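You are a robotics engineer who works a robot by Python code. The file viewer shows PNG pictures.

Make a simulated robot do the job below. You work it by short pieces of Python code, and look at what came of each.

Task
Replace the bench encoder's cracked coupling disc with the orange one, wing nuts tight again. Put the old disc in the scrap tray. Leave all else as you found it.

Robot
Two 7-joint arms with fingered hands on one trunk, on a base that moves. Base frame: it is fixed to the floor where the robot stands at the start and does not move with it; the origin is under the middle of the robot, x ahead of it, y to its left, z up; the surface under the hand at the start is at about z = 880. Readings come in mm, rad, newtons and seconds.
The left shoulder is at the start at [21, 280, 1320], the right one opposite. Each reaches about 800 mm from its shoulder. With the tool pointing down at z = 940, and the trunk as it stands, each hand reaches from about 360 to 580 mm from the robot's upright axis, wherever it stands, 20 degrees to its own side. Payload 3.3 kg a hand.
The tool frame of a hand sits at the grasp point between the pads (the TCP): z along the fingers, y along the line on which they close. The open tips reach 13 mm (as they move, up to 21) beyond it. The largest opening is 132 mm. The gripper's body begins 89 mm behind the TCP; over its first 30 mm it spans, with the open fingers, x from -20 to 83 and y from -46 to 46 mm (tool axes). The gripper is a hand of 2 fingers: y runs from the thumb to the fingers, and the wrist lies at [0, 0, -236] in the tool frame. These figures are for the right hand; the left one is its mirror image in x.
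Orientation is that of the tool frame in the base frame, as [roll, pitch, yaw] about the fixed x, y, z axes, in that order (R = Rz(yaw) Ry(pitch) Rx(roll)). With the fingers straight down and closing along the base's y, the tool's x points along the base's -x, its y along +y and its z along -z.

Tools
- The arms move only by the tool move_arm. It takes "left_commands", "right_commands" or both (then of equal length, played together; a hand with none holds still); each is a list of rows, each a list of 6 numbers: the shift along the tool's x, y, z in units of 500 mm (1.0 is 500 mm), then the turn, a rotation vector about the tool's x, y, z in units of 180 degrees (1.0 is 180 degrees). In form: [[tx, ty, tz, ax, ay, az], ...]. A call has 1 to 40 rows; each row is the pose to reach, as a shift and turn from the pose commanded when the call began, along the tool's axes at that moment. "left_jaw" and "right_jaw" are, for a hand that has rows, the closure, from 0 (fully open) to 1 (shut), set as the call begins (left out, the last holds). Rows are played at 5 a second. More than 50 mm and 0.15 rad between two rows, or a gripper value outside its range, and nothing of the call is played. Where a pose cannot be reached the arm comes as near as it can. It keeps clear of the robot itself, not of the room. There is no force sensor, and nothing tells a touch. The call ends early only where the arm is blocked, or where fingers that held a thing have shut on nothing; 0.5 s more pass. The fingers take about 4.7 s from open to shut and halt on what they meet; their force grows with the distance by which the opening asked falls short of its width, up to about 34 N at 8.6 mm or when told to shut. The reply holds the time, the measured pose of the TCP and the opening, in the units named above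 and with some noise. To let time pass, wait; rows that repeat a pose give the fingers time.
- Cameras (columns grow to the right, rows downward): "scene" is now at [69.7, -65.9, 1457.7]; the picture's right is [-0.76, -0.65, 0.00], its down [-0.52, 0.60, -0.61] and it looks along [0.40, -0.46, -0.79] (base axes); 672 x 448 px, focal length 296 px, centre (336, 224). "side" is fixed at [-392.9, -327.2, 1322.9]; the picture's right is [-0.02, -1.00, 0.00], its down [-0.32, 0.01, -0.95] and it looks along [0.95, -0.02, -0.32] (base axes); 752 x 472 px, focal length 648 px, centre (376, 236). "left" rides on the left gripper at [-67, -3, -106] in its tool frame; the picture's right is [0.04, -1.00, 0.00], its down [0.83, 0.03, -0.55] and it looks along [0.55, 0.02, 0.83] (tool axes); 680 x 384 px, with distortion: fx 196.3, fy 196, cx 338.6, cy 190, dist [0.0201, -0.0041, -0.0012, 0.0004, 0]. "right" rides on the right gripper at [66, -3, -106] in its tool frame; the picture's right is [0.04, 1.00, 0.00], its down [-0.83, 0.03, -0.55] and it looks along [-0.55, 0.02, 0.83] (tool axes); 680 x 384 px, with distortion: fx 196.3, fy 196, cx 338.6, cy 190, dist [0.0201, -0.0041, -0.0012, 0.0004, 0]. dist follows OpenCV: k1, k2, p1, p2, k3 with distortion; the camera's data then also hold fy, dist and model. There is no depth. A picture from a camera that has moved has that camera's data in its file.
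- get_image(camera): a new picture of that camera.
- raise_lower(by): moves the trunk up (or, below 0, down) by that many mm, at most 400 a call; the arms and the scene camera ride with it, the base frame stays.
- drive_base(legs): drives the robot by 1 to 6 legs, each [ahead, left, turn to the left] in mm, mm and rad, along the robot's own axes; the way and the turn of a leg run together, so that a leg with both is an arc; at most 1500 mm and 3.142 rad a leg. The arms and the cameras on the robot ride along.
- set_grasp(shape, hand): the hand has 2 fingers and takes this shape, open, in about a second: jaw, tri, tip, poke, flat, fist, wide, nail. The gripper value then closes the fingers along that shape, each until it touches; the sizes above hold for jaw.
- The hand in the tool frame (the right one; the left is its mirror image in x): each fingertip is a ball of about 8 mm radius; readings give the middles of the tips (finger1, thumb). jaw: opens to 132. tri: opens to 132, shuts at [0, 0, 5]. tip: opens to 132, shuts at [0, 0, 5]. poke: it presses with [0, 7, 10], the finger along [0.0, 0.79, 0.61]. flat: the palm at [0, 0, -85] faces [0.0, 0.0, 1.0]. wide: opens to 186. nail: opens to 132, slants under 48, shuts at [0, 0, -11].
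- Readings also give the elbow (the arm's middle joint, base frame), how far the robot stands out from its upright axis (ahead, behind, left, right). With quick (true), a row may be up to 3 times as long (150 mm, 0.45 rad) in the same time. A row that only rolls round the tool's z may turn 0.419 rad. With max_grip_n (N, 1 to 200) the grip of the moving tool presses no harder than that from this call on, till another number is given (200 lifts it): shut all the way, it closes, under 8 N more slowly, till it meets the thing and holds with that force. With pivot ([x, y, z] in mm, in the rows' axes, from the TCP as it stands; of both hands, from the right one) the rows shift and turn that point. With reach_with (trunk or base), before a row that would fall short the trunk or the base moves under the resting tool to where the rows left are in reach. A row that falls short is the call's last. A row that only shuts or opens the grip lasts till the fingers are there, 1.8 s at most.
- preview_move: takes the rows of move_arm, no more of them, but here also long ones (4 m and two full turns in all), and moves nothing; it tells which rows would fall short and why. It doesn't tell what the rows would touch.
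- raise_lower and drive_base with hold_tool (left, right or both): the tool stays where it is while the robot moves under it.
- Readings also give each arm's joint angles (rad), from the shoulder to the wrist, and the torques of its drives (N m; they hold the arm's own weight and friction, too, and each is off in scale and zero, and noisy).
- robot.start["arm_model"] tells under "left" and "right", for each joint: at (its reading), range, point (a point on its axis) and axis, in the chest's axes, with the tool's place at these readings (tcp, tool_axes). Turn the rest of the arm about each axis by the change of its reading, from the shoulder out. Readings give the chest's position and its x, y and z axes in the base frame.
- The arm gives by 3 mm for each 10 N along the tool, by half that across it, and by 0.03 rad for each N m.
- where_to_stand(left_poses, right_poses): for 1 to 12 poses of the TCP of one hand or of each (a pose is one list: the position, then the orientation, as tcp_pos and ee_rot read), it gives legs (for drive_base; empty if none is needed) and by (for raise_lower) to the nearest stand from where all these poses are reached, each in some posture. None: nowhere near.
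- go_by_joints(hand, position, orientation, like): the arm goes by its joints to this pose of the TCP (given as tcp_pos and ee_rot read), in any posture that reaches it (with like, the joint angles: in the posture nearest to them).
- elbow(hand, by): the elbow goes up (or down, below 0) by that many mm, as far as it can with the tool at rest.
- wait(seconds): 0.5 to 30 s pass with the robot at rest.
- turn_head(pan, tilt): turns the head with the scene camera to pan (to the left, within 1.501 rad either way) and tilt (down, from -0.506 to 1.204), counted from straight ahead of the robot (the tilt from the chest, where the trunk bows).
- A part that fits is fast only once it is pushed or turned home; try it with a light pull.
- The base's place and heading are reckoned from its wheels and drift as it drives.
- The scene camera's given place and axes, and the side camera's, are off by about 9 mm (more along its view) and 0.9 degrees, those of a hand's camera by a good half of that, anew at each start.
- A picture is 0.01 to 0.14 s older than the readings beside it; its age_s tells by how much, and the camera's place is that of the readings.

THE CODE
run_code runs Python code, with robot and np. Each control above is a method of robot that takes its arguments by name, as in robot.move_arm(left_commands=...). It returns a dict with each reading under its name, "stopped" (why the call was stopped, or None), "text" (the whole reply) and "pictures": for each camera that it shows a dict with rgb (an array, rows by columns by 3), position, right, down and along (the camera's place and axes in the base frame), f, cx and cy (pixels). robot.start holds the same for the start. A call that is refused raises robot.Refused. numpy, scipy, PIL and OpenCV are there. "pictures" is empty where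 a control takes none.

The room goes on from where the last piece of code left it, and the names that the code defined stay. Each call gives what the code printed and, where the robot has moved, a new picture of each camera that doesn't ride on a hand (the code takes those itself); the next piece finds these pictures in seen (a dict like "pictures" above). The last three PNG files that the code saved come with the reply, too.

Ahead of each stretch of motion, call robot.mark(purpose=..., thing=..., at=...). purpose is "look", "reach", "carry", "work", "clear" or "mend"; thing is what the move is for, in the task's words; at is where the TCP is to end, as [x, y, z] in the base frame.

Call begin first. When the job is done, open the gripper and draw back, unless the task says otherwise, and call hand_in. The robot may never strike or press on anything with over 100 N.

Request:
begin()

```text
The code runs in /workdir/runs/start0.
time_s: 0.0
left_tcp_pos: [282.9, -30.4, 1171.6]
left_ee_rot: [-3.141, 0.0, -3.14]
left_width: 131.9
left_shape: jaw
left_fingertips: [[-0.5, 73.7, 4.7], [0.6, -74.9, 5.3]]
left_joint angles: [2.194, -0.246, -1.595, 1.522, -1.407, 0.604, -1.33]
left_joint torques: [9.66, 4.37, 4.2, -2.77, 0.08, -0.11, 0.11]
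left_elbow: [244.5, 179.4, 1478.3]
right_tcp_pos: [291.1, -384.5, 1157.2]
right_ee_rot: [-3.141, 0.001, 3.141]
right_width: 132.0
right_shape: jaw
right_fingertips: [[-0.3, 74.5, 4.8], [-0.3, -74.1, 5.6]]
right_joint angles: [-0.279, 2.328, 0.426, 2.22, -1.11, 0.576, 1.063]
right_joint torques: [6.83, 5.92, 3.92, -3.44, 0.1, -0.05, -0.05]
right_elbow: [103.9, -482.4, 1514.8]
trunk travel left (down, up): [-601.0, 160.0]
robot x, y, heading: [-2.8, 0.8, 0.003]
stands out: [374.0, 280.0, 341.0, 562.0]
chest position: [4.7, -3.3, 1320.3]
chest axes: [[1.0, 0.0, -0.0077], [0.0, 1.0, 0.0021], [0.0077, -0.0021, 1.0]]
head pan, tilt: [-0.86, 0.911]
at 0 s; pictures: scene, side
```

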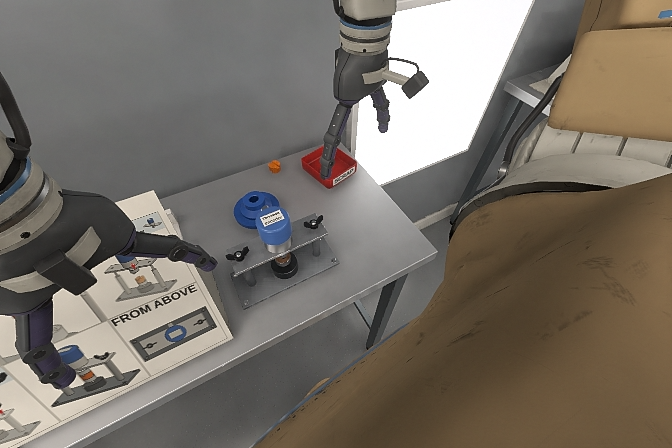

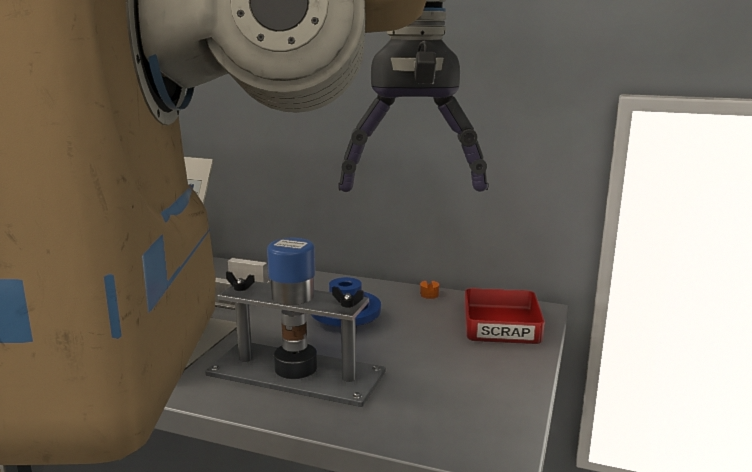

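```python
from PIL import Image
import cv2, json
print(robot.start.keys())
print(json.dumps(robot.start['arm_model'],default=lambda x: np.round(x,3).tolist()))
P={}
for c in ['scene','side','left','right']:
    r=robot.get_image(camera=c)
    P[c]=r['pictures'][c]
    print(c,{k:v for k,v in P[c].items() if k!='rgb'})
def save(p,name,box=None,s=2):
    im=Image.fromarray(p['rgb'] if isinstance(p,dict) else p)
    if box: im=im.crop(box)
    im=im.resize((int(im.width*s),int(im.height*s)),Image.LANCZOS)
    im.save(name)
save(P['scene'],'scene.png',s=2.5)
save(P['left'],'left.png')
save(P['right'],'right.png')
```

```text
dict_keys(['stopped', 'text', 'time_s', 'left_tcp_pos', 'left_ee_rot', 'left_width', 'left_shape', 'left_fingertips', 'left_joint angles', 'left_joint torques', 'left_elbow', 'right_tcp_pos', 'right_ee_rot', 'right_width', 'right_shape', 'right_fingertips', 'right_joint angles', 'right_joint torques', 'right_elbow', 'trunk travel left (down, up)', 'robot x, y, heading', 'stands out', 'chest position', 'chest axes', 'head pan, tilt', 'pictures', 'arm_model'])
{"left": {"at": [2.19423, -0.24696, -1.59593, 1.5214, -1.40586, 0.60371, -1.32942], "range": [[-1.15192, 2.96706], [-0.40143, 2.56563], [-2.56563, 2.56563], [0.03491, 2.51327], [-1.46608, 1.46608], [-2.00713, 2.00713], [-3.00197, 3.00197]], "point": [[16.3, 217.0, 0.5], [16.3, 283.0, 0.3], [85.0, 261.8, 50.0], [239.9, 184.7, 161.4], [233.8, -14.9, 151.3], [273.4, -24.8, 93.5], [273.9, -24.9, 38.5]], "axis": [[0.0, -1.0, 0.0021], [-0.586, 0.0017, 0.8103], [-0.7857, 0.2432, -0.5688], [0.5908, 0.0226, -0.8065], [-0.7938, 0.195, -0.576], [0.2393, 0.9709, -0.0011], [-0.0097, 0.0035, 0.9999]], "slides": [false, false, false, false, false, false, false], "tcp": [275.7, -25.6, -142.9], "tool_axes": [[-1.0,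 0.0002, -0.0097], [0.0002, 1.0, -0.0035], [0.0097, -0.0035, -0.9999]]}, "right": {"at": [-0.27838, 2.32862, 0.42551, 2.21954, -1.11055, 0.57526, 1.06343], "range": [[-1.15192, 2.96706], [-0.40143, 2.56563], [-2.56563, 2.56563], [0.03491, 2.51327], [-1.46608, 1.46608], [-2.00713, 2.00713], [-3.00197, 3.00197]], "point": [[16.3, -211.3, 1.4], [16.3, -277.4, 1.5], [32.6, -340.7, 59.4], [97.9, -480.5, 195.7], [247.3, -360.4, 138.4], [281.5, -379.4, 79.4], [282.0, -379.5, 24.4]], "axis": [[0.0, -1.0, 0.0021], [-0.9622, 0.0006, 0.2722], [0.1871, -0.7249, 0.663], [-0.2172, 0.6277, 0.7476], [0.7279, -0.4061, 0.5525], [0.4862, 0.8738, 0.0017], [0.0096, -0.0035, -0.9999]], "slides": [false, false, false, false, false, false, false], "tcp": [283.8, -380.2, -157.0], "tool_axes": [[-1.0, 0.0004, -0.0096], [0.0004, 1.0, -0.0035], [0.0096, -0.0035, -0.9999]]}}
scene {'position': array([  69.7,  -65.9, 1457.7]), 'right': array([-7.578e-01, -6.525e-01,  7.000e-04]), 'down': array([-0.5172,  0.5999, -0.6104]), 'along': array([ 0.3979, -0.4629, -0.7921]), 'f': 296.0, 'cx': 336.0, 'cy': 224.0, 'age_s': 0.031}
side {'position': array([-392.9, -327.2, 1322.9]), 'right': array([-0.0209, -0.9998,  0.    ]), 'down': array([-0.3185,  0.0066, -0.9479]), 'along': array([ 0.9477, -0.0198, -0.3186]), 'f': 648.4, 'cx': 376.0, 'cy': 236.0, 'age_s': 0.042}
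left {'position': array([ 349.1,  -33. , 1277.5]), 'right': array([-4.140e-02, -9.992e-01, -1.000e-04]), 'down': array([-0.8314,  0.0343,  0.5546]), 'along': array([-0.5542,  0.0229, -0.8321]), 'f': 196.3, 'cx': 338.6, 'cy': 190.0, 'fy': 196.0, 'dist': array([ 0.0201, -0.0041, -0.0012,  0.0004,  0.    ]), 'model': 'radial', 'age_s': 0.021}
right {'position': array([ 225.1, -387.3, 1261.5]), 'right': array([-0.041 ,  0.9992,  0.001 ]), 'down': array([0.8322, 0.0336, 0.5534]), 'along': array([ 0.5529,  0.0236, -0.8329]), 'f': 196.3, 'cx': 338.6, 'cy': 190.0, 'fy': 196.0, 'dist': array([ 0.0201, -0.0041, -0.0012,  0.0004,  0.    ]), 'model': 'radial', 'age_s': 0.047}
at 0 s; pictures: scene.png, left.png, right.png
```

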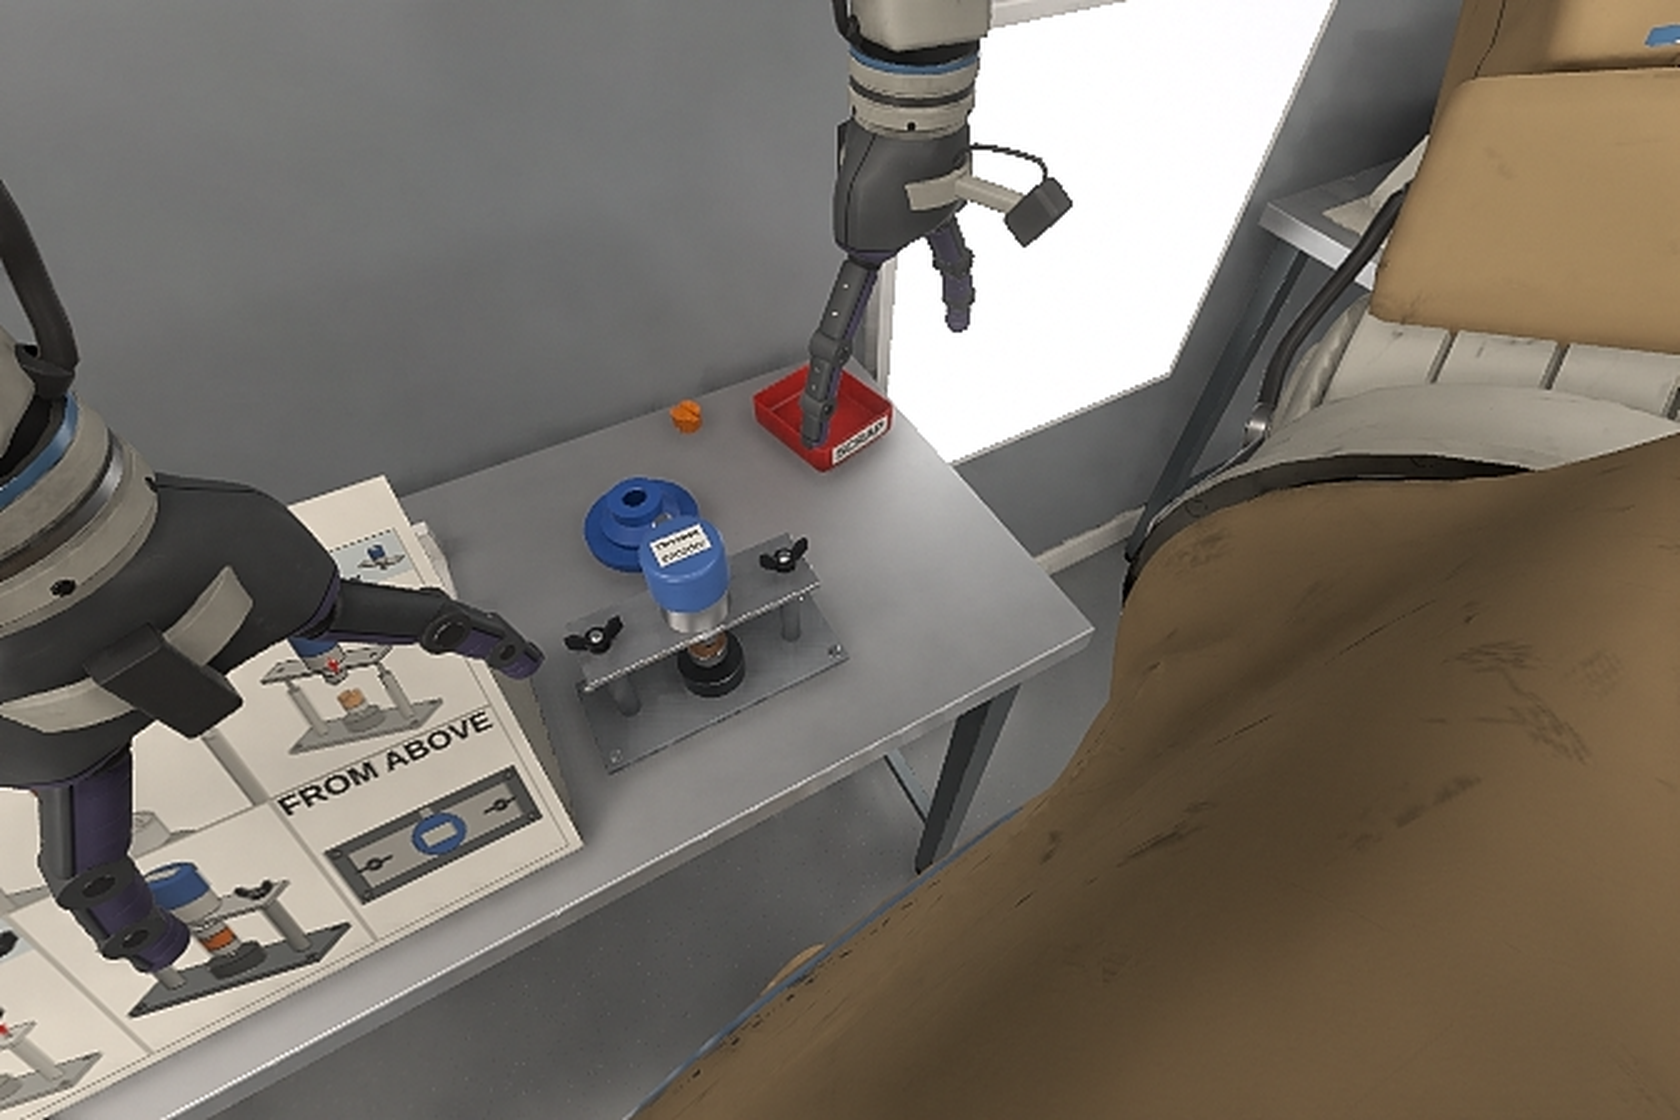

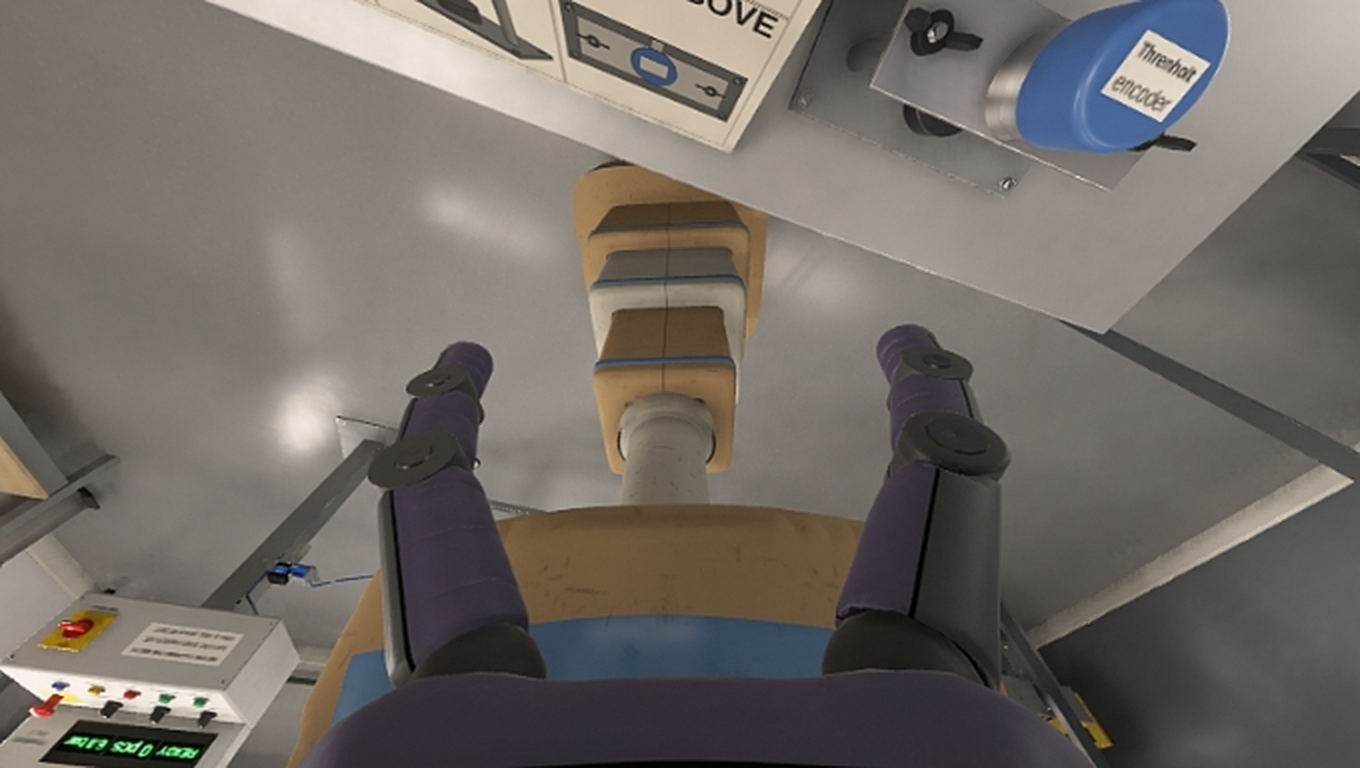

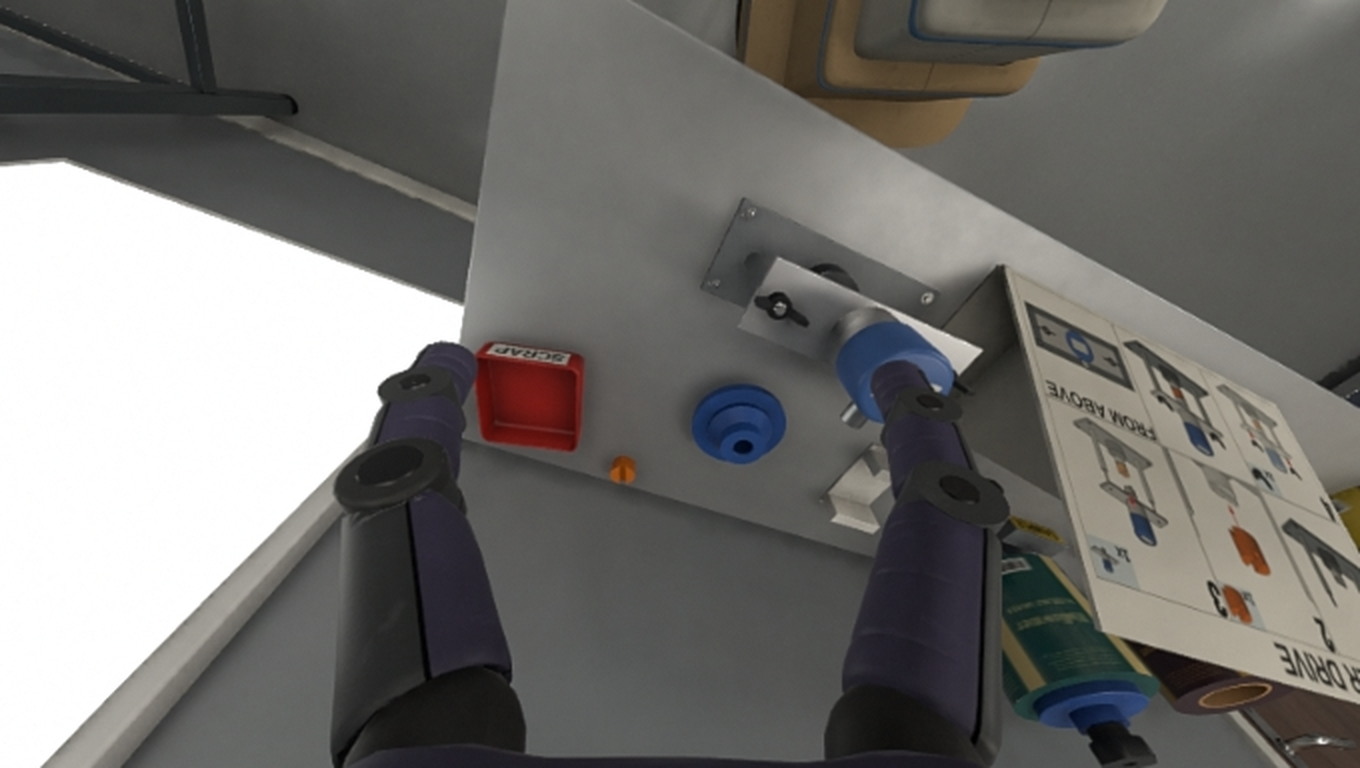

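```python
save(P['side'],'a.png',(190,220,560,420),4.5)
save(P['scene'],'b.png',(200,130,380,320),7)
im=Image.fromarray(P['right']['rgb']).rotate(180).crop((0,30,420,300)); im.resize((im.width*4,im.height*4),Image.LANCZOS).save('c.png')
```

```text
at 0 s; pictures: a.png, b.png, c.png
```

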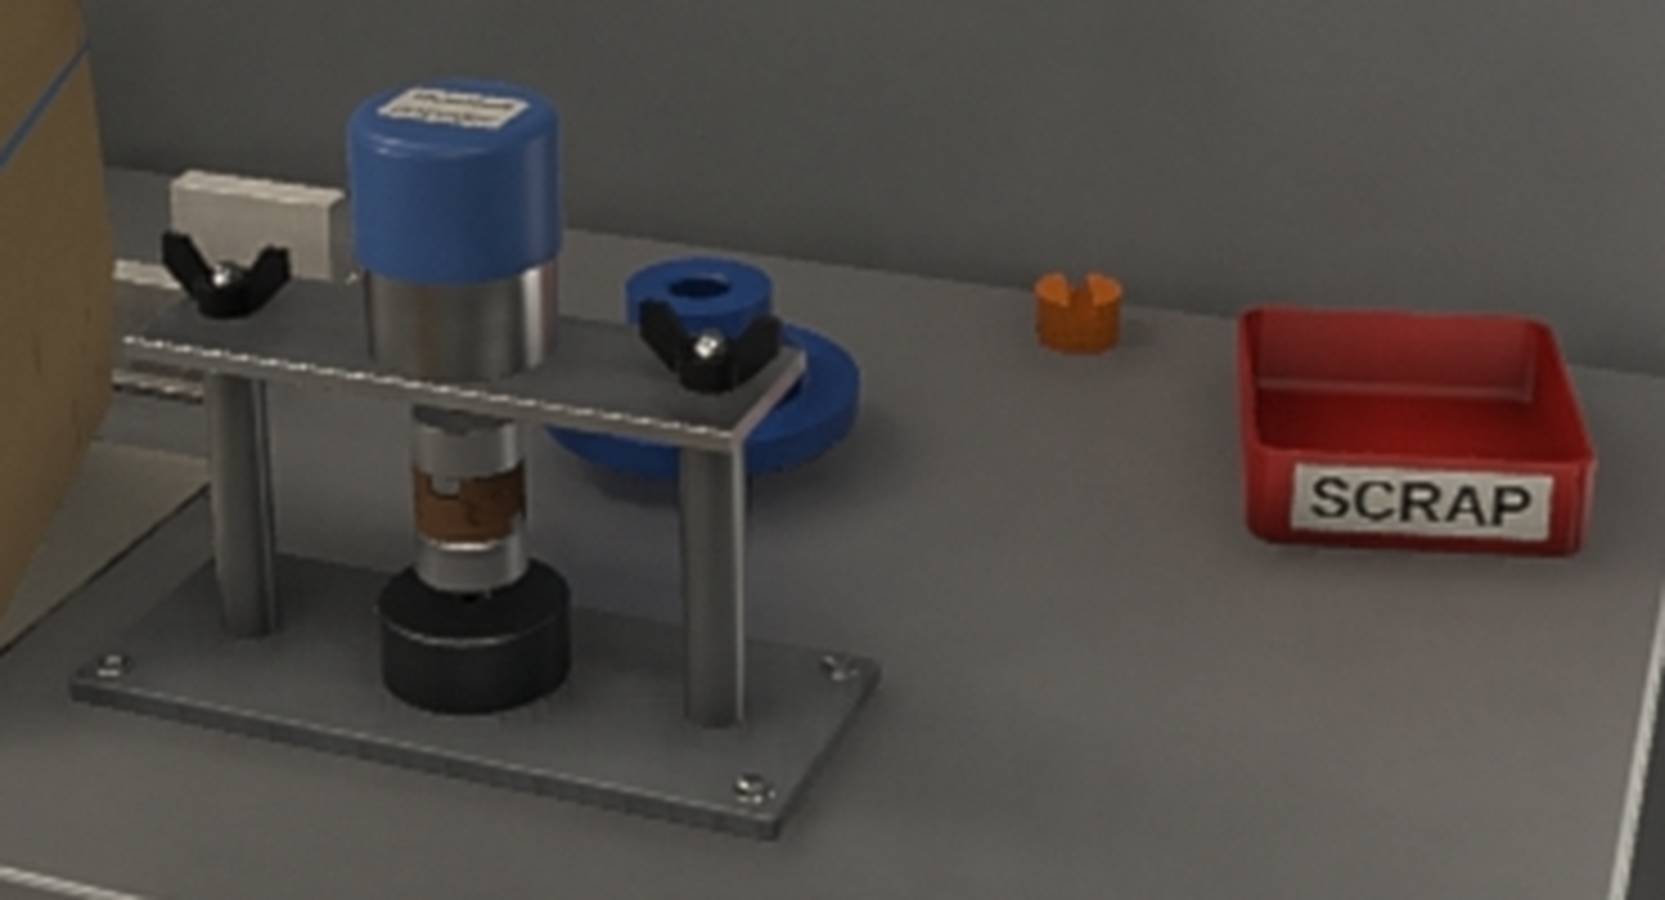

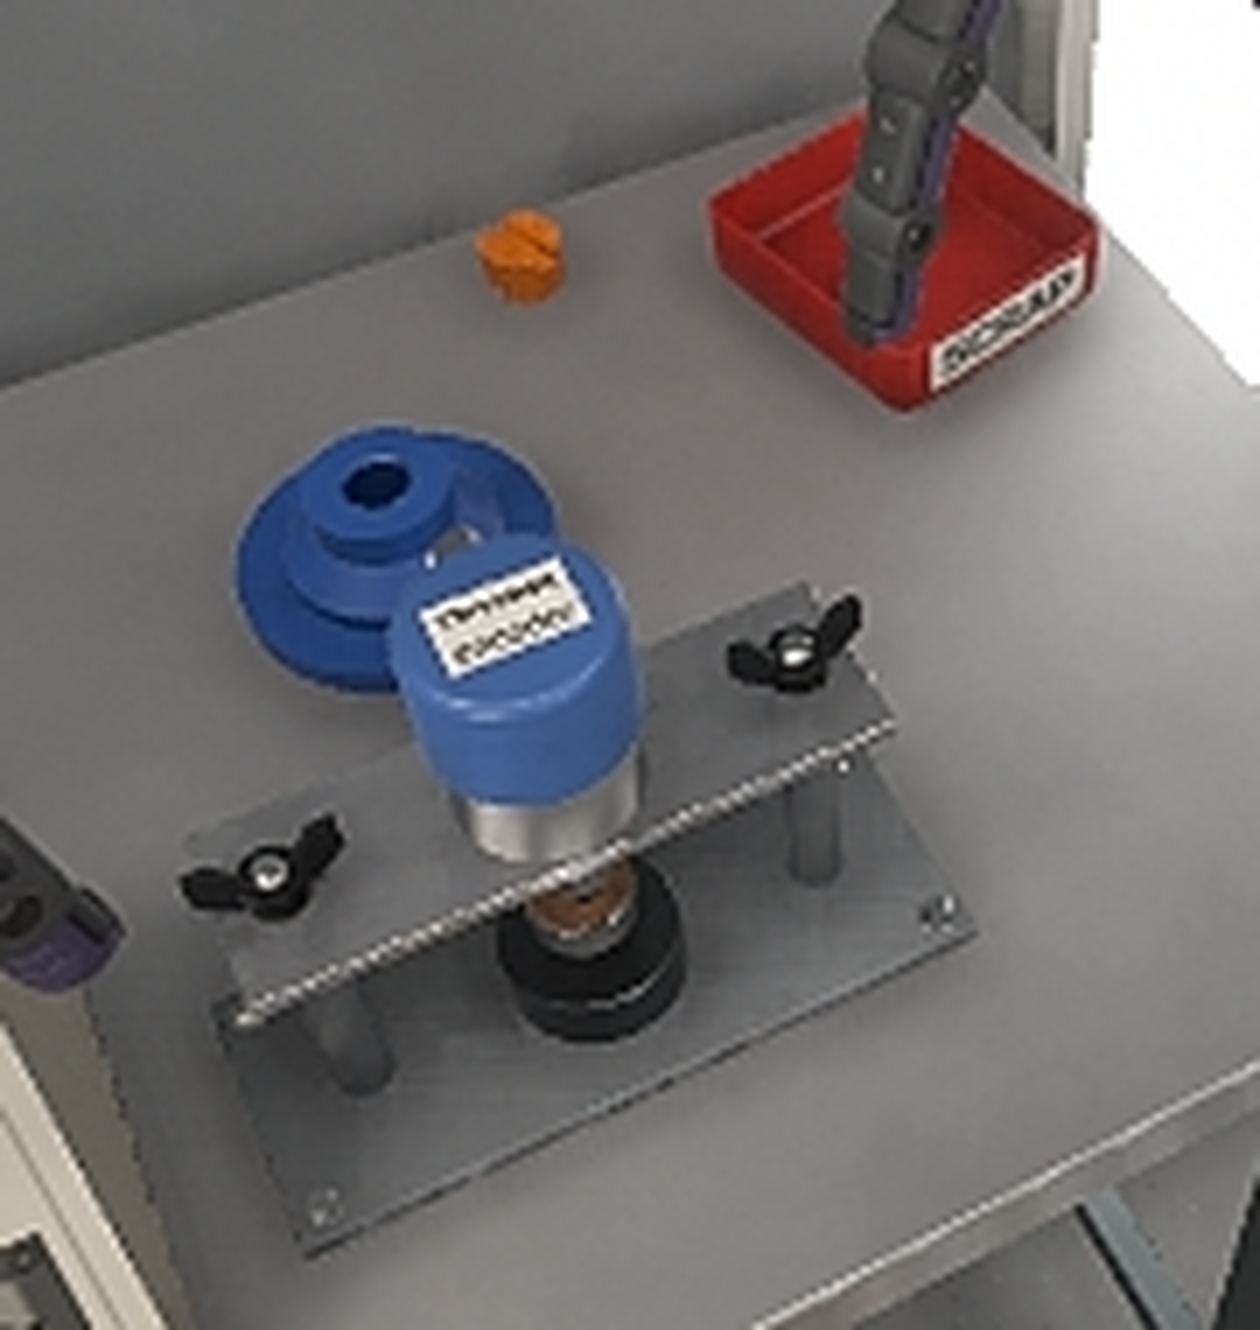

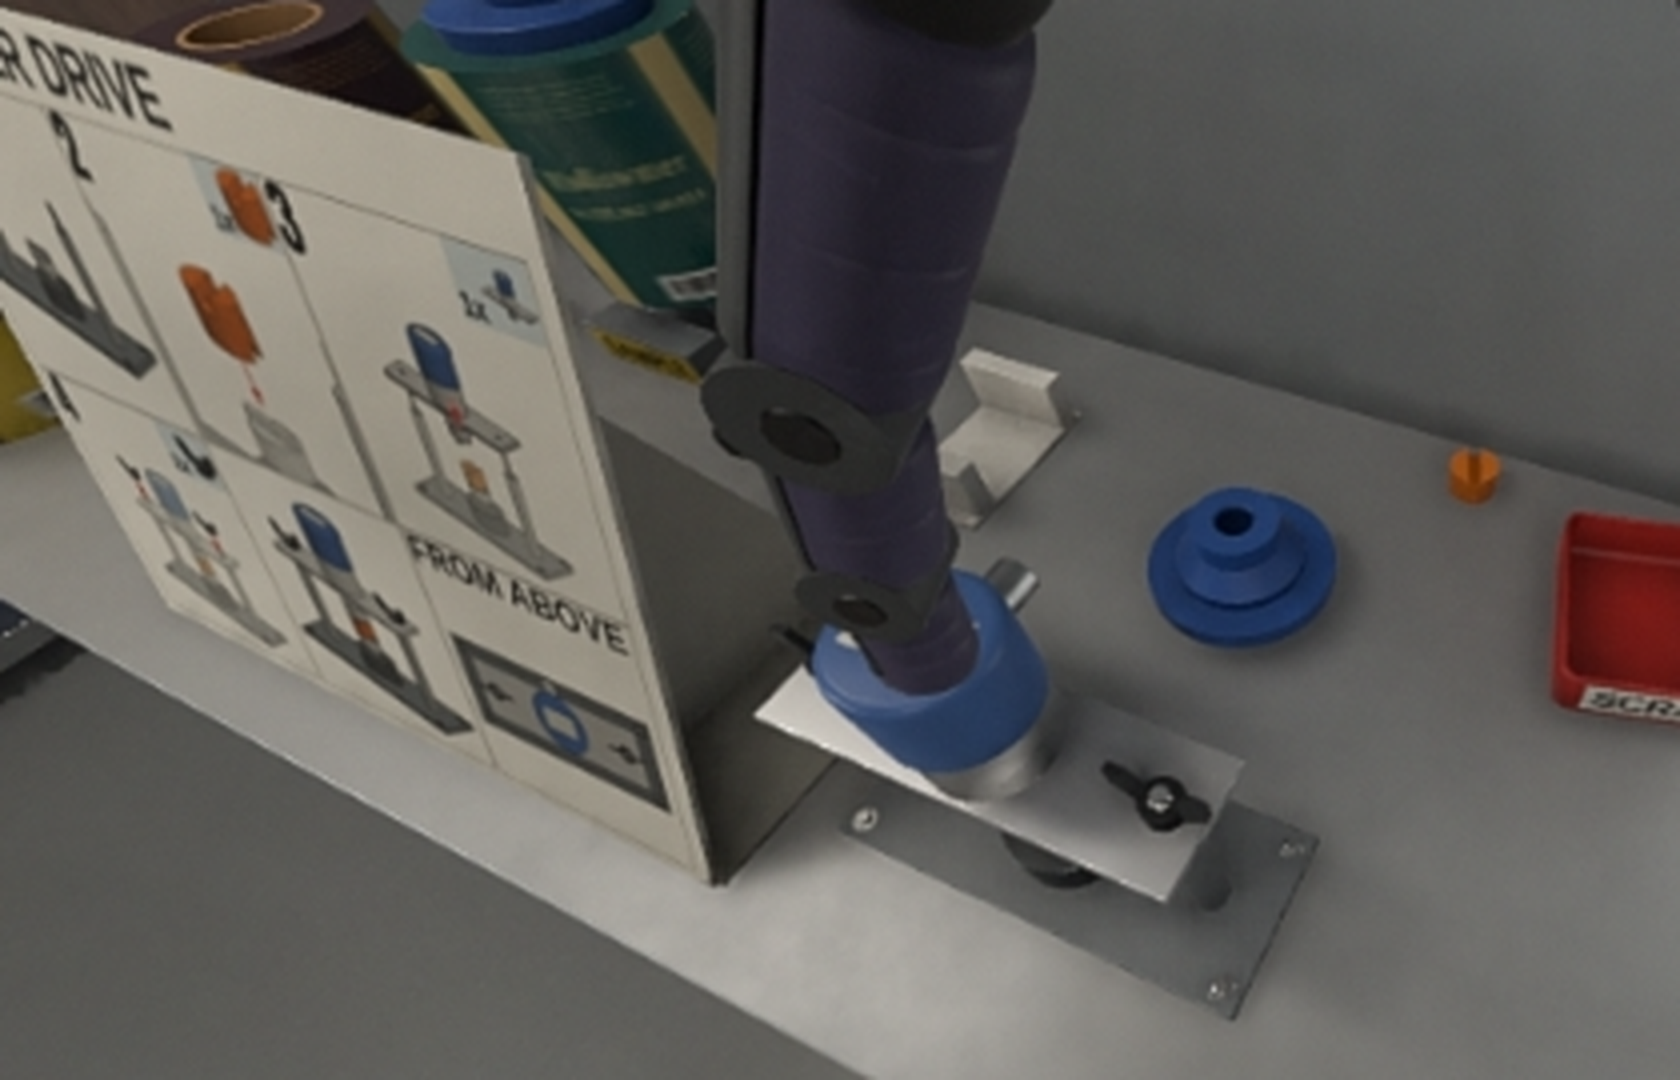

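```python
from scipy.spatial.transform import Rotation as Rot
from scipy.optimize import least_squares
np.set_printoptions(precision=2,suppress=True,linewidth=160)
def Kmat(p): return np.array([[p['f'],0,p['cx']],[0,p.get('fy',p['f']),p['cy']],[0,0,1.]])
def Rcam(p):
    R=np.array([p['right'],p['down'],p['along']],float).T
    u,s,vt=np.linalg.svd(R); return u@vt
def ray(p,uv):
    d=p.get('dist',np.zeros(5))
    x=cv2.undistortPoints(np.array([[uv]],float),Kmat(p),np.array(d,float))[0,0]
    v=Rcam(p)@np.array([x[0],x[1],1.]); return np.array(p['position'],float),v/np.linalg.norm(v)
def proj(p,X):
    X=np.atleast_2d(np.array(X,float)); Xc=(X-p['position'])@Rcam(p)
    uv,_=cv2.projectPoints(Xc,np.zeros(3),np.zeros(3),Kmat(p),np.array(p.get('dist',np.zeros(5)),float))
    return uv[:,0]
def onz(p,uv,z):
    o,v=ray(p,uv); return o+v*(z-o[2])/v[2]
def tri(obs):
    A=np.zeros((3,3));b=np.zeros(3);R=[]
    for p,uv in obs:
        o,v=ray(p,uv);M=np.eye(3)-np.outer(v,v);A+=M;b+=M@o;R.append((M,o))
    X=np.linalg.solve(A,b); return X,np.array([np.linalg.norm(M@(X-o)) for M,o in R])
P0=dict(P)
sd=lambda x,y:(P0['side'],(190+x/4.5,220+y/4.5))
sc=lambda x,y:(P0['scene'],(200+x/7,130+y/7))
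rr=lambda x,y:(P0['right'],(680-x/4,384-30-y/4))
ll=lambda x,y:(P0['left'],(x/2,y/2))
pts={'studR':[sd(709,345),sc(797,652),rr(1160,797)],
'studL':[sd(225,272),sc(267,871),ll(937,31)],
'enc top':[sd(455,108),sc(505,617),ll(1156,76)],
'orange top':[sd(1079,288),sc(520,240),rr(1475,465)],
'plateFR':[sd(738,433),sc(897,722),rr(1165,899),ll(1112,189)],
'plateFL':[sc(240,1020),rr(755,714),ll(871,87)],
'plateBR':[sd(803,350),sc(805,580),rr(1244,762)],
'screwFR':[sd(751,786),sc(937,913),rr(1222,990),ll(1008,183)],
'screwFL':[sd(112,665),sc(326,1205),rr(864,820),ll(804,100)],
'screwBR':[sd(836,665),rr(1293,848)],
'bluehole':[sd(699,287),sc(378,482),rr(1233,520)],
}
for k,o in pts.items(): print(k,*tri(o))
```

```text
studR [ 335.41 -308.01  999.15] [0.92 1.1  0.96]
studL [ 381.11 -166.95 1005.38] [2.46 4.3  2.75]
enc top [ 355.65 -237.02 1062.78] [2.51 3.76 2.61]
orange top [ 624.96 -442.11  894.53] [2.18 0.65 1.6 ]
plateFR [ 299.67 -314.21  991.08] [1.63 2.86 2.62 3.86]
plateFL [ 362.6  -141.26  993.58] [6.22 5.44 5.97]
plateBR [ 356.58 -334.04  988.48] [0.79 0.53 1.23]
screwFR [ 290.08 -318.89  891.51] [0.76 2.48 2.9  3.26]
screwFL [ 359.59 -132.49  891.29] [1.33 3.1  4.34 4.84]
screwBR [ 359.05 -344.17  887.2 ] [1.56 1.56]
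bluehole [ 528.89 -299.95  936.36] [0.74 0.58 0.62]
at 0 s; pictures: none, as the robot has not moved
```

```python
s25=lambda x,y:(P0['scene'],(x/2.5,y/2.5))
r2=lambda x,y:(P0['right'],(x/2,y/2))
a=np.radians(-20); U=np.array([np.cos(a),np.sin(a),0]); V=np.array([-np.sin(a),np.cos(a),0]); Z=np.array([0,0,1.])
uv=lambda X: np.array([X@U,X@V,X[2]])
pts={'boardBR':[s25(582,848),rr(720,882),ll(731,152)],
'boardTR':[s25(385,476),rr(522,152)],
'benchFR':[s25(1093,628),ll(1104,331)],
'trayFL':[sd(1252,452),sc(905,350),r2(584,356)],
'trayFR':[sd(1592,460),sc(1098,212),r2(480,344)],
'trayBL':[sd(1245,312),sc(708,203),r2(577,450)],
'trayBR':[sd(1545,322),r2(481,440)],
'wingR_in':[sd(652,305),sc(735,655),rr(1106,768)],
'wingR_out':[sd(772,320),sc(853,600),rr(1207,815)],
'wingL_out':[sd(175,235),sc(187,880),ll(912,15)],
'wingL_in':[sd(280,250),sc(330,820),ll(980,42)],
}
for k,o in pts.items():
    X,e=tri(o); print(k,X,uv(X),e)
for k,o in {'front':s25(600,900),'front2':s25(200,1065),'back':s25(450,485),'back2':s25(760,380),'back3':r2(640,497),'back4':r2(465,445)}.items():
    X=onz(*o,880);print(k,X,uv(X))
def Rdown(yaw,tilt=0):
    # yaw: azimuth of -x_tool ; tilt>0 : fingers lean toward that azimuth
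    return Rot.from_euler('z',yaw)*Rot.from_euler('y',-tilt)*Rot.from_matrix(np.diag([-1.,1,-1]))
def pose6(p,R): return [float(x) for x in p]+[float(x) for x in R.as_euler('xyz')]
r=robot.where_to_stand(right_poses=[pose6([625,-442,893],Rdown(-0.1))]);print(r['text'])
r=robot.where_to_stand(left_poses=[pose6([356,-237,1045],Rdown(a))]);print(r['text'])
r=robot.where_to_stand(left_poses=[pose6([356,-237,1045],Rdown(a))],right_poses=[pose6([625,-442,893],Rdown(-0.1)),pose6([356,-237,945],Rdown(a)),pose6([381,-167,1005],Rdown(a))]);print(r['text'])
r=robot.where_to_stand(left_poses=[pose6([356,-237,1045],Rdown(a))],right_poses=[pose6([356,-237,945],Rdown(a)),pose6([381,-167,1005],Rdown(a))]);print(r['text'])
```

```text
boardBR [326.46 -73.47 887.69] [331.9   42.61 887.69] [6.7  6.36 6.27]
boardTR [ 473.24 -122.93 1143.84] [ 486.75   46.34 1143.84] [2.02 2.02]
benchFR [ 131.23 -492.56  883.34] [ 291.78 -417.97  883.34] [0.6 0.6]
trayFL [ 436.69 -474.47  918.53] [ 572.64 -296.5   918.53] [1.57 9.17 7.91]
trayFR [ 428.32 -578.6   918.98] [ 600.38 -397.21  918.98] [ 2.33 10.84  9.5 ]
trayBL [ 567.67 -494.97  909.41] [ 702.72 -270.96  909.41] [1.85 2.17 1.03]
trayBR [ 548.29 -599.95  913.9 ] [ 720.42 -376.25  913.9 ] [4.09 4.09]
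wingR_in [ 341.55 -291.16 1008.88] [ 420.53 -156.79 1008.88] [1.05 0.97 0.37]
wingR_out [ 327.85 -326.31 1009.26] [ 419.68 -194.49 1009.26] [1.9  1.63 3.28]
wingL_out [ 387.82 -150.51 1013.48] [ 415.91   -8.79 1013.48] [3.55 4.67 3.36]
wingL_in [ 374.55 -184.63 1014.96] [ 415.11  -45.39 1014.96] [2.35 4.17 2.78]
front [288.35 -52.78 880.  ] [289.01  49.02 880.  ]
front2 [404.26 178.15 880.  ] [318.95 305.67 880.  ]
back [ 741.55 -208.09  880.  ] [768.    58.09 880.  ]
back2 [ 613.22 -549.02  880.  ] [ 764.01 -306.17  880.  ]
back3 [ 684.88 -422.15  880.  ] [ 787.96 -162.45  880.  ]
back4 [ 591.5  -648.66  880.  ] [ 777.68 -407.24  880.  ]
legs: [[150.0, -75.0, 0.0]]
by: -200.0
legs: [[0.0, -150.0, 0.0], [0.0, 0.0, -0.262]]
by: 0.0
legs: None
by: None
legs: None
by: None
at 0 s; pictures: scene, side
```

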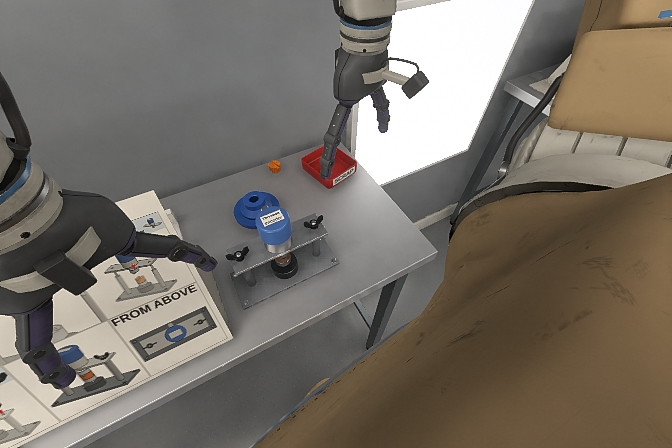

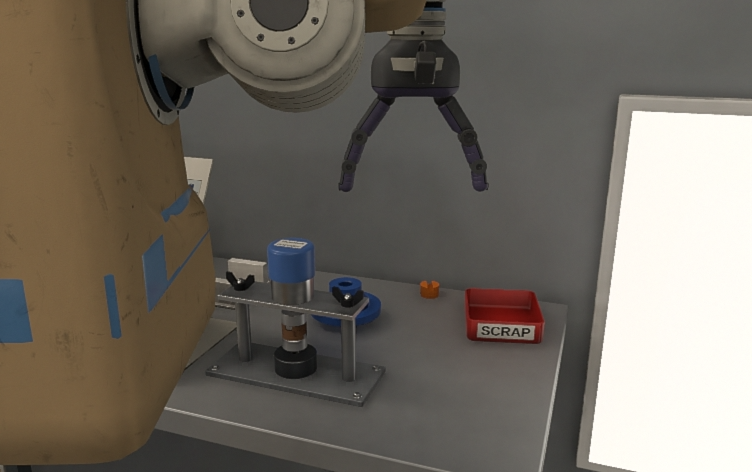

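```python
AM=robot.start['arm_model']
def fk(h,q):
    m=AM[h]; R=np.eye(3); t=np.zeros(3); pts=[]
    for i in range(7):
        p=np.array(m['point'][i],float); ax=np.array(m['axis'][i],float); ax/=np.linalg.norm(ax)
        pts.append(R@p+t)
        Ri=Rot.from_rotvec(ax*(q[i]-m['at'][i])).as_matrix()
        t=R@(p-Ri@p)+t; R=R@Ri
    return R@np.array(m['tcp'])+t, R@np.array(m['tool_axes']).T, np.array(pts)
def ik(h,p,R,chest,q0=None,n=6):
    m=AM[h]; lo,hi=np.array(m['range']).T; best=None
    rng=np.random.default_rng(0)
    for k in range(n):
        qs=np.array(m['at'] if q0 is None else q0,float)
        qi=qs if k==0 else np.clip(qs+rng.normal(size=7)*[.5,.5,.5,.3,.5,.5,2],lo+.05,hi-.05)
        def f(q):
            pp,RR,_=fk(h,q)
            return np.r_[pp+chest-p,200*(Rot.from_matrix(RR)*R.inv()).as_rotvec(),0.3*(q-qs)]
        s=least_squares(f,np.clip(qi,lo+.03,hi-.03),bounds=(lo+.02,hi-.02),max_nfev=60)
        e=np.linalg.norm(s.fun[:6])
        if best is None or e<best[1]-0.5: best=(s.x,e,fk(h,s.x)[2][[3,5]]+chest)
        if e<1: break
    return best
D=np.radians
def Rt(camaz,tilt=0,tiltaz=0):
    """tool down, tool x toward azimuth camaz; then fingers leaned by tilt toward azimuth tiltaz (deg)"""
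    R0=Rot.from_euler('z',D(camaz-180))*Rot.from_matrix(np.diag([-1.,1,-1]))
    ax=np.array([np.sin(D(tiltaz)),-np.cos(D(tiltaz)),0])
    return Rot.from_rotvec(ax*D(tilt))*R0
print(Rt(180,30,0).as_matrix())
ch=np.array([4.7+80,-3.3+12,1320.3])
for nm,h,p,R in [('nutR0','right',[335,-308,1005],Rt(160)),('nutR1','right',[335,-308,1005],Rt(340)),
  ('nutL0','right',[383,-167,1005],Rt(160)),('nutL1','right',[383,-167,1005],Rt(340)),
  ('orange','right',[625,-442,893],Rt(165,35,-15)),('orange camtop','right',[625,-442,893],Rt(-15,35,-15)),
  ('place rev','right',[358,-237,950],Rt(331,35,151)),('place rev camtop','right',[358,-237,950],Rt(151,35,151)),
  ('place','right',[358,-237,950],Rt(-29,35,-29)),
  ('tray','right',[495,-535,910],Rt(165,25,-25)),
  ('enc','left',[358,-237,1048],Rt(105,38,-75)),('enc2','left',[358,-237,1048],Rt(-75,38,-75))]:
    q,e,j=ik(h,np.array(p,float),R,ch); print(nm,q,round(e,1),j.round().tolist())
rs=[robot.get_image(camera='side') for i in range(3)]
print(rs[0].keys()); print(rs[0]['text'])
print(tri([sc(452,540),rr(1015,572)]))
```

```text
[[-0.87  0.    0.5 ]
 [ 0.    1.    0.  ]
 [-0.5   0.   -0.87]]
nutR0 [-0.89  2.43  0.5   2.43 -0.82 -0.05  1.76] 0.0 [[294.0, -448.0, 1448.0], [335.0, -308.0, 1241.0]]
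nutR1 [-0.89  2.42  0.51  2.42 -0.83 -0.05 -1.38] 0.0 [[294.0, -450.0, 1447.0], [335.0, -308.0, 1241.0]]
nutL0 [ 1.64  0.43 -1.71  2.12 -1.45 -0.    2.03] 0.0 [[377.0, -365.0, 1337.0], [383.0, -167.0, 1241.0]]
nutL1 [-1.13  2.55  0.95  2.27 -0.9   0.03 -1.21] 42.3 [[338.0, -413.0, 1416.0], [374.0, -228.0, 1252.0]]
orange [ 0.64  0.77 -0.67  1.24 -0.7  -0.72 -0.1 ] 0.0 [[252.0, -459.0, 1158.0], [494.0, -407.0, 1087.0]]
orange camtop [ 0.47  0.59 -0.22  1.24 -0.66 -0.9   2.65] 0.0 [[237.0, -425.0, 1115.0], [494.0, -407.0, 1087.0]]
place rev [ 1.38  0.65 -1.73  1.47 -1.45  0.47 -1.85] 0.0 [[344.0, -424.0, 1272.0], [477.0, -303.0, 1144.0]]
place rev camtop [ 1.38  0.65 -1.73  1.47 -1.45  0.47  1.29] 0.0 [[344.0, -424.0, 1272.0], [477.0, -303.0, 1144.0]]
place [-0.23  0.04 -0.2   2.45 -1.21 -1.99 -2.92] 0.0 [[61.0, -274.0, 1032.0], [239.0, -171.0, 1144.0]]
tray [ 0.39  1.11 -0.46  1.51 -1.07 -0.61  0.16] 0.0 [[178.0, -525.0, 1203.0], [404.0, -493.0, 1124.0]]
enc [ 1.35 -0.38 -1.5   1.4  -0.99 -0.46 -2.92] 9.2 [[355.0, 157.0, 1266.0], [323.0, -84.0, 1229.0]]
enc2 [ 1.35 -0.38 -1.5   1.4  -0.99 -0.46  0.22] 9.2 [[355.0, 157.0, 1265.0], [323.0, -84.0, 1229.0]]
dict_keys(['stopped', 'text', 'taken', 'pictures'])
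taken
(array([ 404.21, -252.49, 1040.94]), array([0.94, 0.94]))
at 0 s; pictures: none, as the robot has not moved
```

```python
import time
def rodv(ax,th):
    K=np.array([[0,-ax[2],ax[1]],[ax[2],0,-ax[0]],[-ax[1],ax[0],0]])
    return np.eye(3)+np.sin(th)[:,None,None]*K+(1-np.cos(th))[:,None,None]*(K@K)
def fkv(h,Q):
    m=AM[h]; N=len(Q); R=np.tile(np.eye(3),(N,1,1)); t=np.zeros((N,3)); pts=[];axs=[]
    for i in range(7):
        p=np.array(m['point'][i],float); ax=np.array(m['axis'][i],float); ax/=np.linalg.norm(ax)
        pts.append(R@p+t); axs.append(R@ax)
        Ri=rodv(ax,Q[:,i]-m['at'][i])
        t=np.einsum('nij,nj->ni',R,p-Ri@p)+t; R=R@Ri
    return R@np.array(m['tcp'])+t, R@np.array(m['tool_axes']).T, np.stack(pts,1),np.stack(axs,1)
def ikv(h,p,R,N=60,it=40):
    m=AM[h]; lo,hi=np.array(m['range']).T.copy(); lo[6]=-9;hi[6]=9
    rng=np.random.default_rng(0); Q=lo+(hi-lo)*rng.uniform(.1,.9,(N,7)); Q[:,6]*=.3
    for k in range(it):
        pp,RR,pts,axs=fkv(h,Q)
        e=np.c_[p-pp,150*(R*Rot.from_matrix(RR).inv()).as_rotvec()]
        J=np.concatenate([np.cross(axs,pp[:,None]-pts),150*axs],2).transpose(0,2,1)
        dq=np.einsum('nij,ni->nj',J,np.linalg.solve(J@J.transpose(0,2,1)+200*np.eye(6),e[...,None])[...,0])
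        dq*=np.minimum(1,.5/(np.abs(dq).max(1)+1e-9))[:,None]
        Q=np.clip(Q+dq,lo,hi)
    ok=np.linalg.norm(e,axis=1)<1
    Q[:,6]=(Q[:,6]+np.pi)%(2*np.pi)-np.pi
    return Q[ok],pts[ok]
def margin(h,p,R,st,N=40):
    bx,by,hd,hh=st; Rb=Rot.from_euler('z',hd)
    pc=Rb.inv().apply(np.array(p,float)-[bx,by,0])-[4.7,-3.3,1320.3+hh]
    Q,pts=ikv(h,pc,Rb.inv()*R,N)
    if not len(Q): return -1,None,None
    lo,hi=np.array(AM[h]['range']).T.copy(); lo[3]=0.4
    mg=np.minimum(Q-lo,hi-Q)[:,:6].min(1); i=mg.argmax()
    return mg[i],Q[i],pts[i][[3,5]]
T=[('nutR','right',[335,-308,1005],Rt(160)),('nutL','right',[383,-167,1005],Rt(160)),('nutLup','right',[383,-167,1085],Rt(160)),
 ('hub','right',[358,-237,950],Rt(160)),
 ('or35','right',[625,-442,893],Rt(165,35,-15)),('or25','right',[625,-442,893],Rt(165,25,-15)),('rev35','right',[358,-237,950],Rt(331,35,151)),('rev25','right',[358,-237,950],Rt(331,25,151)),
 ('enc45','left',[358,-237,1048],Rt(-80,45,-80)),('enc60','left',[358,-237,1048],Rt(-80,60,-80)),('enc60v','left',[358,-237,1048],Rt(-110,60,-110))]
print([t[0] for t in T]); t0=time.time()
for st in [(0,0,0,0),(80,12,0,0),(80,12,0,-60),(80,12,0,60),(80,12,0,120),(110,10,-.17,0),(110,0,-.35,0),(110,0,-.35,80),(110,0,-.35,-100),(80,-100,-.35,0),(80,-100,-.35,-120)]:
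    print(st,np.array([margin(h,p,R,st)[0] for _,h,p,R in T]))
print(time.time()-t0)
```

```text
['nutR', 'nutL', 'nutLup', 'hub', 'or35', 'or25', 'rev35', 'rev25', 'enc45', 'enc60', 'enc60v']
(0, 0, 0, 0) [ 0.34  0.43  0.35  0.34  0.34 -1.    0.04  0.09  0.13  0.31  0.06]
(80, 12, 0, 0) [0.09 0.37 0.32 0.28 0.86 0.67 0.15 0.07 0.09 0.28 0.18]
(80, 12, 0, -60) [0.04 0.32 0.32 0.18 0.7  0.58 0.13 0.   0.07 0.25 0.21]
(80, 12, 0, 60) [0.21 0.42 0.34 0.28 0.66 0.5  0.29 0.35 0.11 0.29 0.12]
(80, 12, 0, 120) [ 0.33  0.33  0.41  0.35  0.27 -0.15  0.28  0.25  0.12  0.27  0.02]
(110, 10, -0.17, 0) [0.16 0.44 0.4  0.35 0.75 0.56 0.09 0.   0.2  0.41 0.42]
(110, 0, -0.35, 0) [ 0.37  0.35  0.4   0.4   0.41 -0.03  0.03  0.04  0.35  0.49  0.66]
(110, 0, -0.35, 80) [ 0.29  0.33  0.35  0.31 -1.   -1.    0.12  0.24  0.44  0.6   0.63]
(110, 0, -0.35, -100) [0.34 0.41 0.42 0.45 0.64 0.38 0.09 0.05 0.31 0.37 0.62]
(80, -100, -0.35, 0) [ 0.47  0.06  0.08  0.27  0.3  -1.    0.    0.03  0.25  0.21  0.5 ]
(80, -100, -0.35, -120) [0.44 0.07 0.08 0.32 0.52 0.27 0.17 0.18 0.15 0.01 0.36]
2.5398221015930176
at 0 s; pictures: none, as the robot has not moved
```

```python
T=[('nutR','right',[335,-308,1005],Rt(160)),('nutL','right',[383,-167,1005],Rt(160)),('nutLup','right',[383,-167,1085],Rt(160)),
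 ('hub','right',[358,-237,950],Rt(160)),('park','right',[330,-420,893],Rt(160)),
 ('or0','right',[625,-442,895],Rt(165)),('or0up','right',[610,-432,935],Rt(165)),('or10','right',[625,-442,893],Rt(165,10,-15)),('hub10','right',[358,-237,950],Rt(151,10,-29)),
 ('enc0','left',[358,-237,1048],Rt(-80)),('enc30','left',[358,-237,1048],Rt(-80,30,-80)),('enc45','left',[358,-237,1048],Rt(-80,45,-80)),('enc45v','left',[358,-237,1048],Rt(-110,45,-110)),('enc60v','left',[358,-237,1048],Rt(-110,60,-110))]
print([t[0] for t in T])
for st in [(100,10,0,0),(100,10,0,-100),(100,10,-.17,-100),(110,0,-.17,0),(110,0,-.17,-100),(130,0,-.26,0),(130,0,-.26,-100),(140,0,-.35,0),(140,0,-.35,-100),(140,-40,-.35,0),(140,-40,-.35,-100),(120,-40,-.26,0),(120,-40,-.26,-100),(120,-40,-.26,-160),(110,-120,-.35,0),(110,-120,-.35,-120)]:
    print(st,np.array([margin(h,p,R,st)[0] for _,h,p,R in T]))
# trunk outline seen by right hand camera / side camera
for px in [(130,460),(0,460),(165,410),(212,310),(212,240),(185,170)]:
    o,v=ray(P0['side'],px); print(px,[ (o+v*(y-o[1])/v[1]).round().tolist() for y in(-200,-170,-140)])
for px in [(332,253),(332,308),(332,215),(332,197)]:
    o,v=ray(P0['left'],px); print(px,[ (o+v*(x-o[0])/v[0]).round().tolist() for x in(180,140,100,60)])
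for px in [(450,235),(440,290),(420,320),(330,385),(260,445)]:
    o,v=ray(P0['scene'],px); print(px,[ (o+v*(z-o[2])/v[2]).round().tolist() for z in(1300,1200,1100)])
```

```text
['nutR', 'nutL', 'nutLup', 'hub', 'park', 'or0', 'or0up', 'or10', 'hub10', 'enc0', 'enc30', 'enc45', 'enc45v', 'enc60v']
(100, 10, 0, 0) [ 0.01  0.28  0.23  0.2   0.42 -1.    0.31  0.35  0.09 -1.   -1.    0.08  0.05  0.21]
(100, 10, 0, -100) [-1.    0.24  0.3   0.05  0.19  0.22  0.14  0.38 -1.   -1.   -1.    0.06  0.08  0.24]
(100, 10, -0.17, -100) [ 0.16  0.42  0.34  0.26  0.28 -1.   -0.19  0.3   0.12 -1.    0.02  0.19  0.27  0.43]
(110, 0, -0.17, 0) [ 0.16  0.46  0.41  0.36  0.33 -1.   -1.   -0.11  0.24 -1.    0.03  0.23  0.29  0.45]
(110, 0, -0.17, -100) [ 0.1   0.42  0.36  0.22  0.28 -1.    0.11  0.35  0.09 -1.    0.04  0.2   0.3   0.47]
(130, 0, -0.26, 0) [ 0.18  0.45  0.43  0.37  0.3  -1.   -1.   -1.    0.26 -1.    0.06  0.25  0.38  0.54]
(130, 0, -0.26, -100) [ 0.13  0.43  0.41  0.24  0.29 -1.    0.01  0.38  0.1  -1.    0.08  0.21  0.38  0.55]
(140, 0, -0.35, 0) [ 0.25  0.37  0.43  0.38  0.27 -1.   -1.   -1.    0.31 -1.    0.1   0.26  0.46  0.63]
(140, 0, -0.35, -100) [ 0.2   0.45  0.44  0.31  0.31 -1.   -1.    0.15  0.16 -1.    0.13  0.23  0.46  0.55]
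(140, -40, -0.35, 0) [ 0.24  0.28  0.33  0.41  0.34 -1.   -1.   -1.    0.34 -1.    0.19  0.3   0.56  0.54]
(140, -40, -0.35, -100) [ 0.19  0.35  0.38  0.34  0.32 -1.   -0.15  0.26  0.22 -1.    0.23  0.28  0.47  0.4 ]
(120, -40, -0.26, 0) [ 0.22  0.32  0.37  0.41  0.36 -1.   -1.   -1.    0.35 -1.    0.19  0.37  0.52  0.67]
(120, -40, -0.26, -100) [ 0.17  0.39  0.43  0.33  0.3  -1.    0.04  0.34  0.21 -1.    0.21  0.34  0.52  0.54]
(120, -40, -0.26, -160) [ 0.22  0.42  0.36  0.32  0.24 -1.    0.13  0.26  0.2  -1.    0.25  0.33  0.53  0.53]
(110, -120, -0.35, 0) [ 0.42  0.03  0.05  0.22  0.39 -1.   -1.   -1.    0.1   0.12  0.26  0.11  0.35  0.37]
(110, -120, -0.35, -120) [ 0.39  0.07  0.09  0.28  0.35 -1.   -1.    0.02  0.2   0.17  0.25  0.02  0.26  0.2 ]
(130, 460) [[-96.0, -200.0, 1096.0], [-25.0, -170.0, 1042.0], [45.0, -140.0, 989.0]]
(0, 460) [[-201.0, -200.0, 1177.0], [-155.0, -170.0, 1142.0], [-110.0, -140.0, 1108.0]]
(165, 410) [[-33.0, -200.0, 1086.0], [52.0, -170.0, 1030.0], [136.0, -140.0, 974.0]]
(212, 310) [[106.0, -200.0, 1091.0], [223.0, -170.0, 1036.0], [341.0, -140.0, 981.0]]
(212, 240) [[126.0, -200.0, 1146.0], [248.0, -170.0, 1104.0], [371.0, -140.0, 1062.0]]
(185, 170) [[65.0, -200.0, 1220.0], [173.0, -170.0, 1195.0], [281.0, -140.0, 1171.0]]
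(332, 253) [[180.0, -19.0, 1143.0], [140.0, -16.0, 1111.0], [100.0, -12.0, 1079.0], [60.0, -9.0, 1047.0]]
(332, 308) [[180.0, -21.0, 1197.0], [140.0, -18.0, 1178.0], [100.0, -15.0, 1159.0], [60.0, -12.0, 1140.0]]
(332, 215) [[180.0, -17.0, 1082.0], [140.0, -14.0, 1036.0], [100.0, -10.0, 990.0], [60.0, -6.0, 943.0]]
(332, 197) [[180.0, -16.0, 1042.0], [140.0, -12.0, 986.0], [100.0, -8.0, 930.0], [60.0, -4.0, 874.0]]
(450, 235) [[87.0, -200.0, 1300.0], [97.0, -285.0, 1200.0], [108.0, -370.0, 1100.0]]
(440, 290) [[72.0, -161.0, 1300.0], [74.0, -221.0, 1200.0], [76.0, -281.0, 1100.0]]
(420, 320) [[72.0, -138.0, 1300.0], [74.0, -184.0, 1200.0], [75.0, -230.0, 1100.0]]
(330, 385) [[88.0, -83.0, 1300.0], [100.0, -94.0, 1200.0], [112.0, -105.0, 1100.0]]
(260, 445) [[96.0, -47.0, 1300.0], [112.0, -34.0, 1200.0], [129.0, -22.0, 1100.0]]
at 0 s; pictures: none, as the robot has not moved
```

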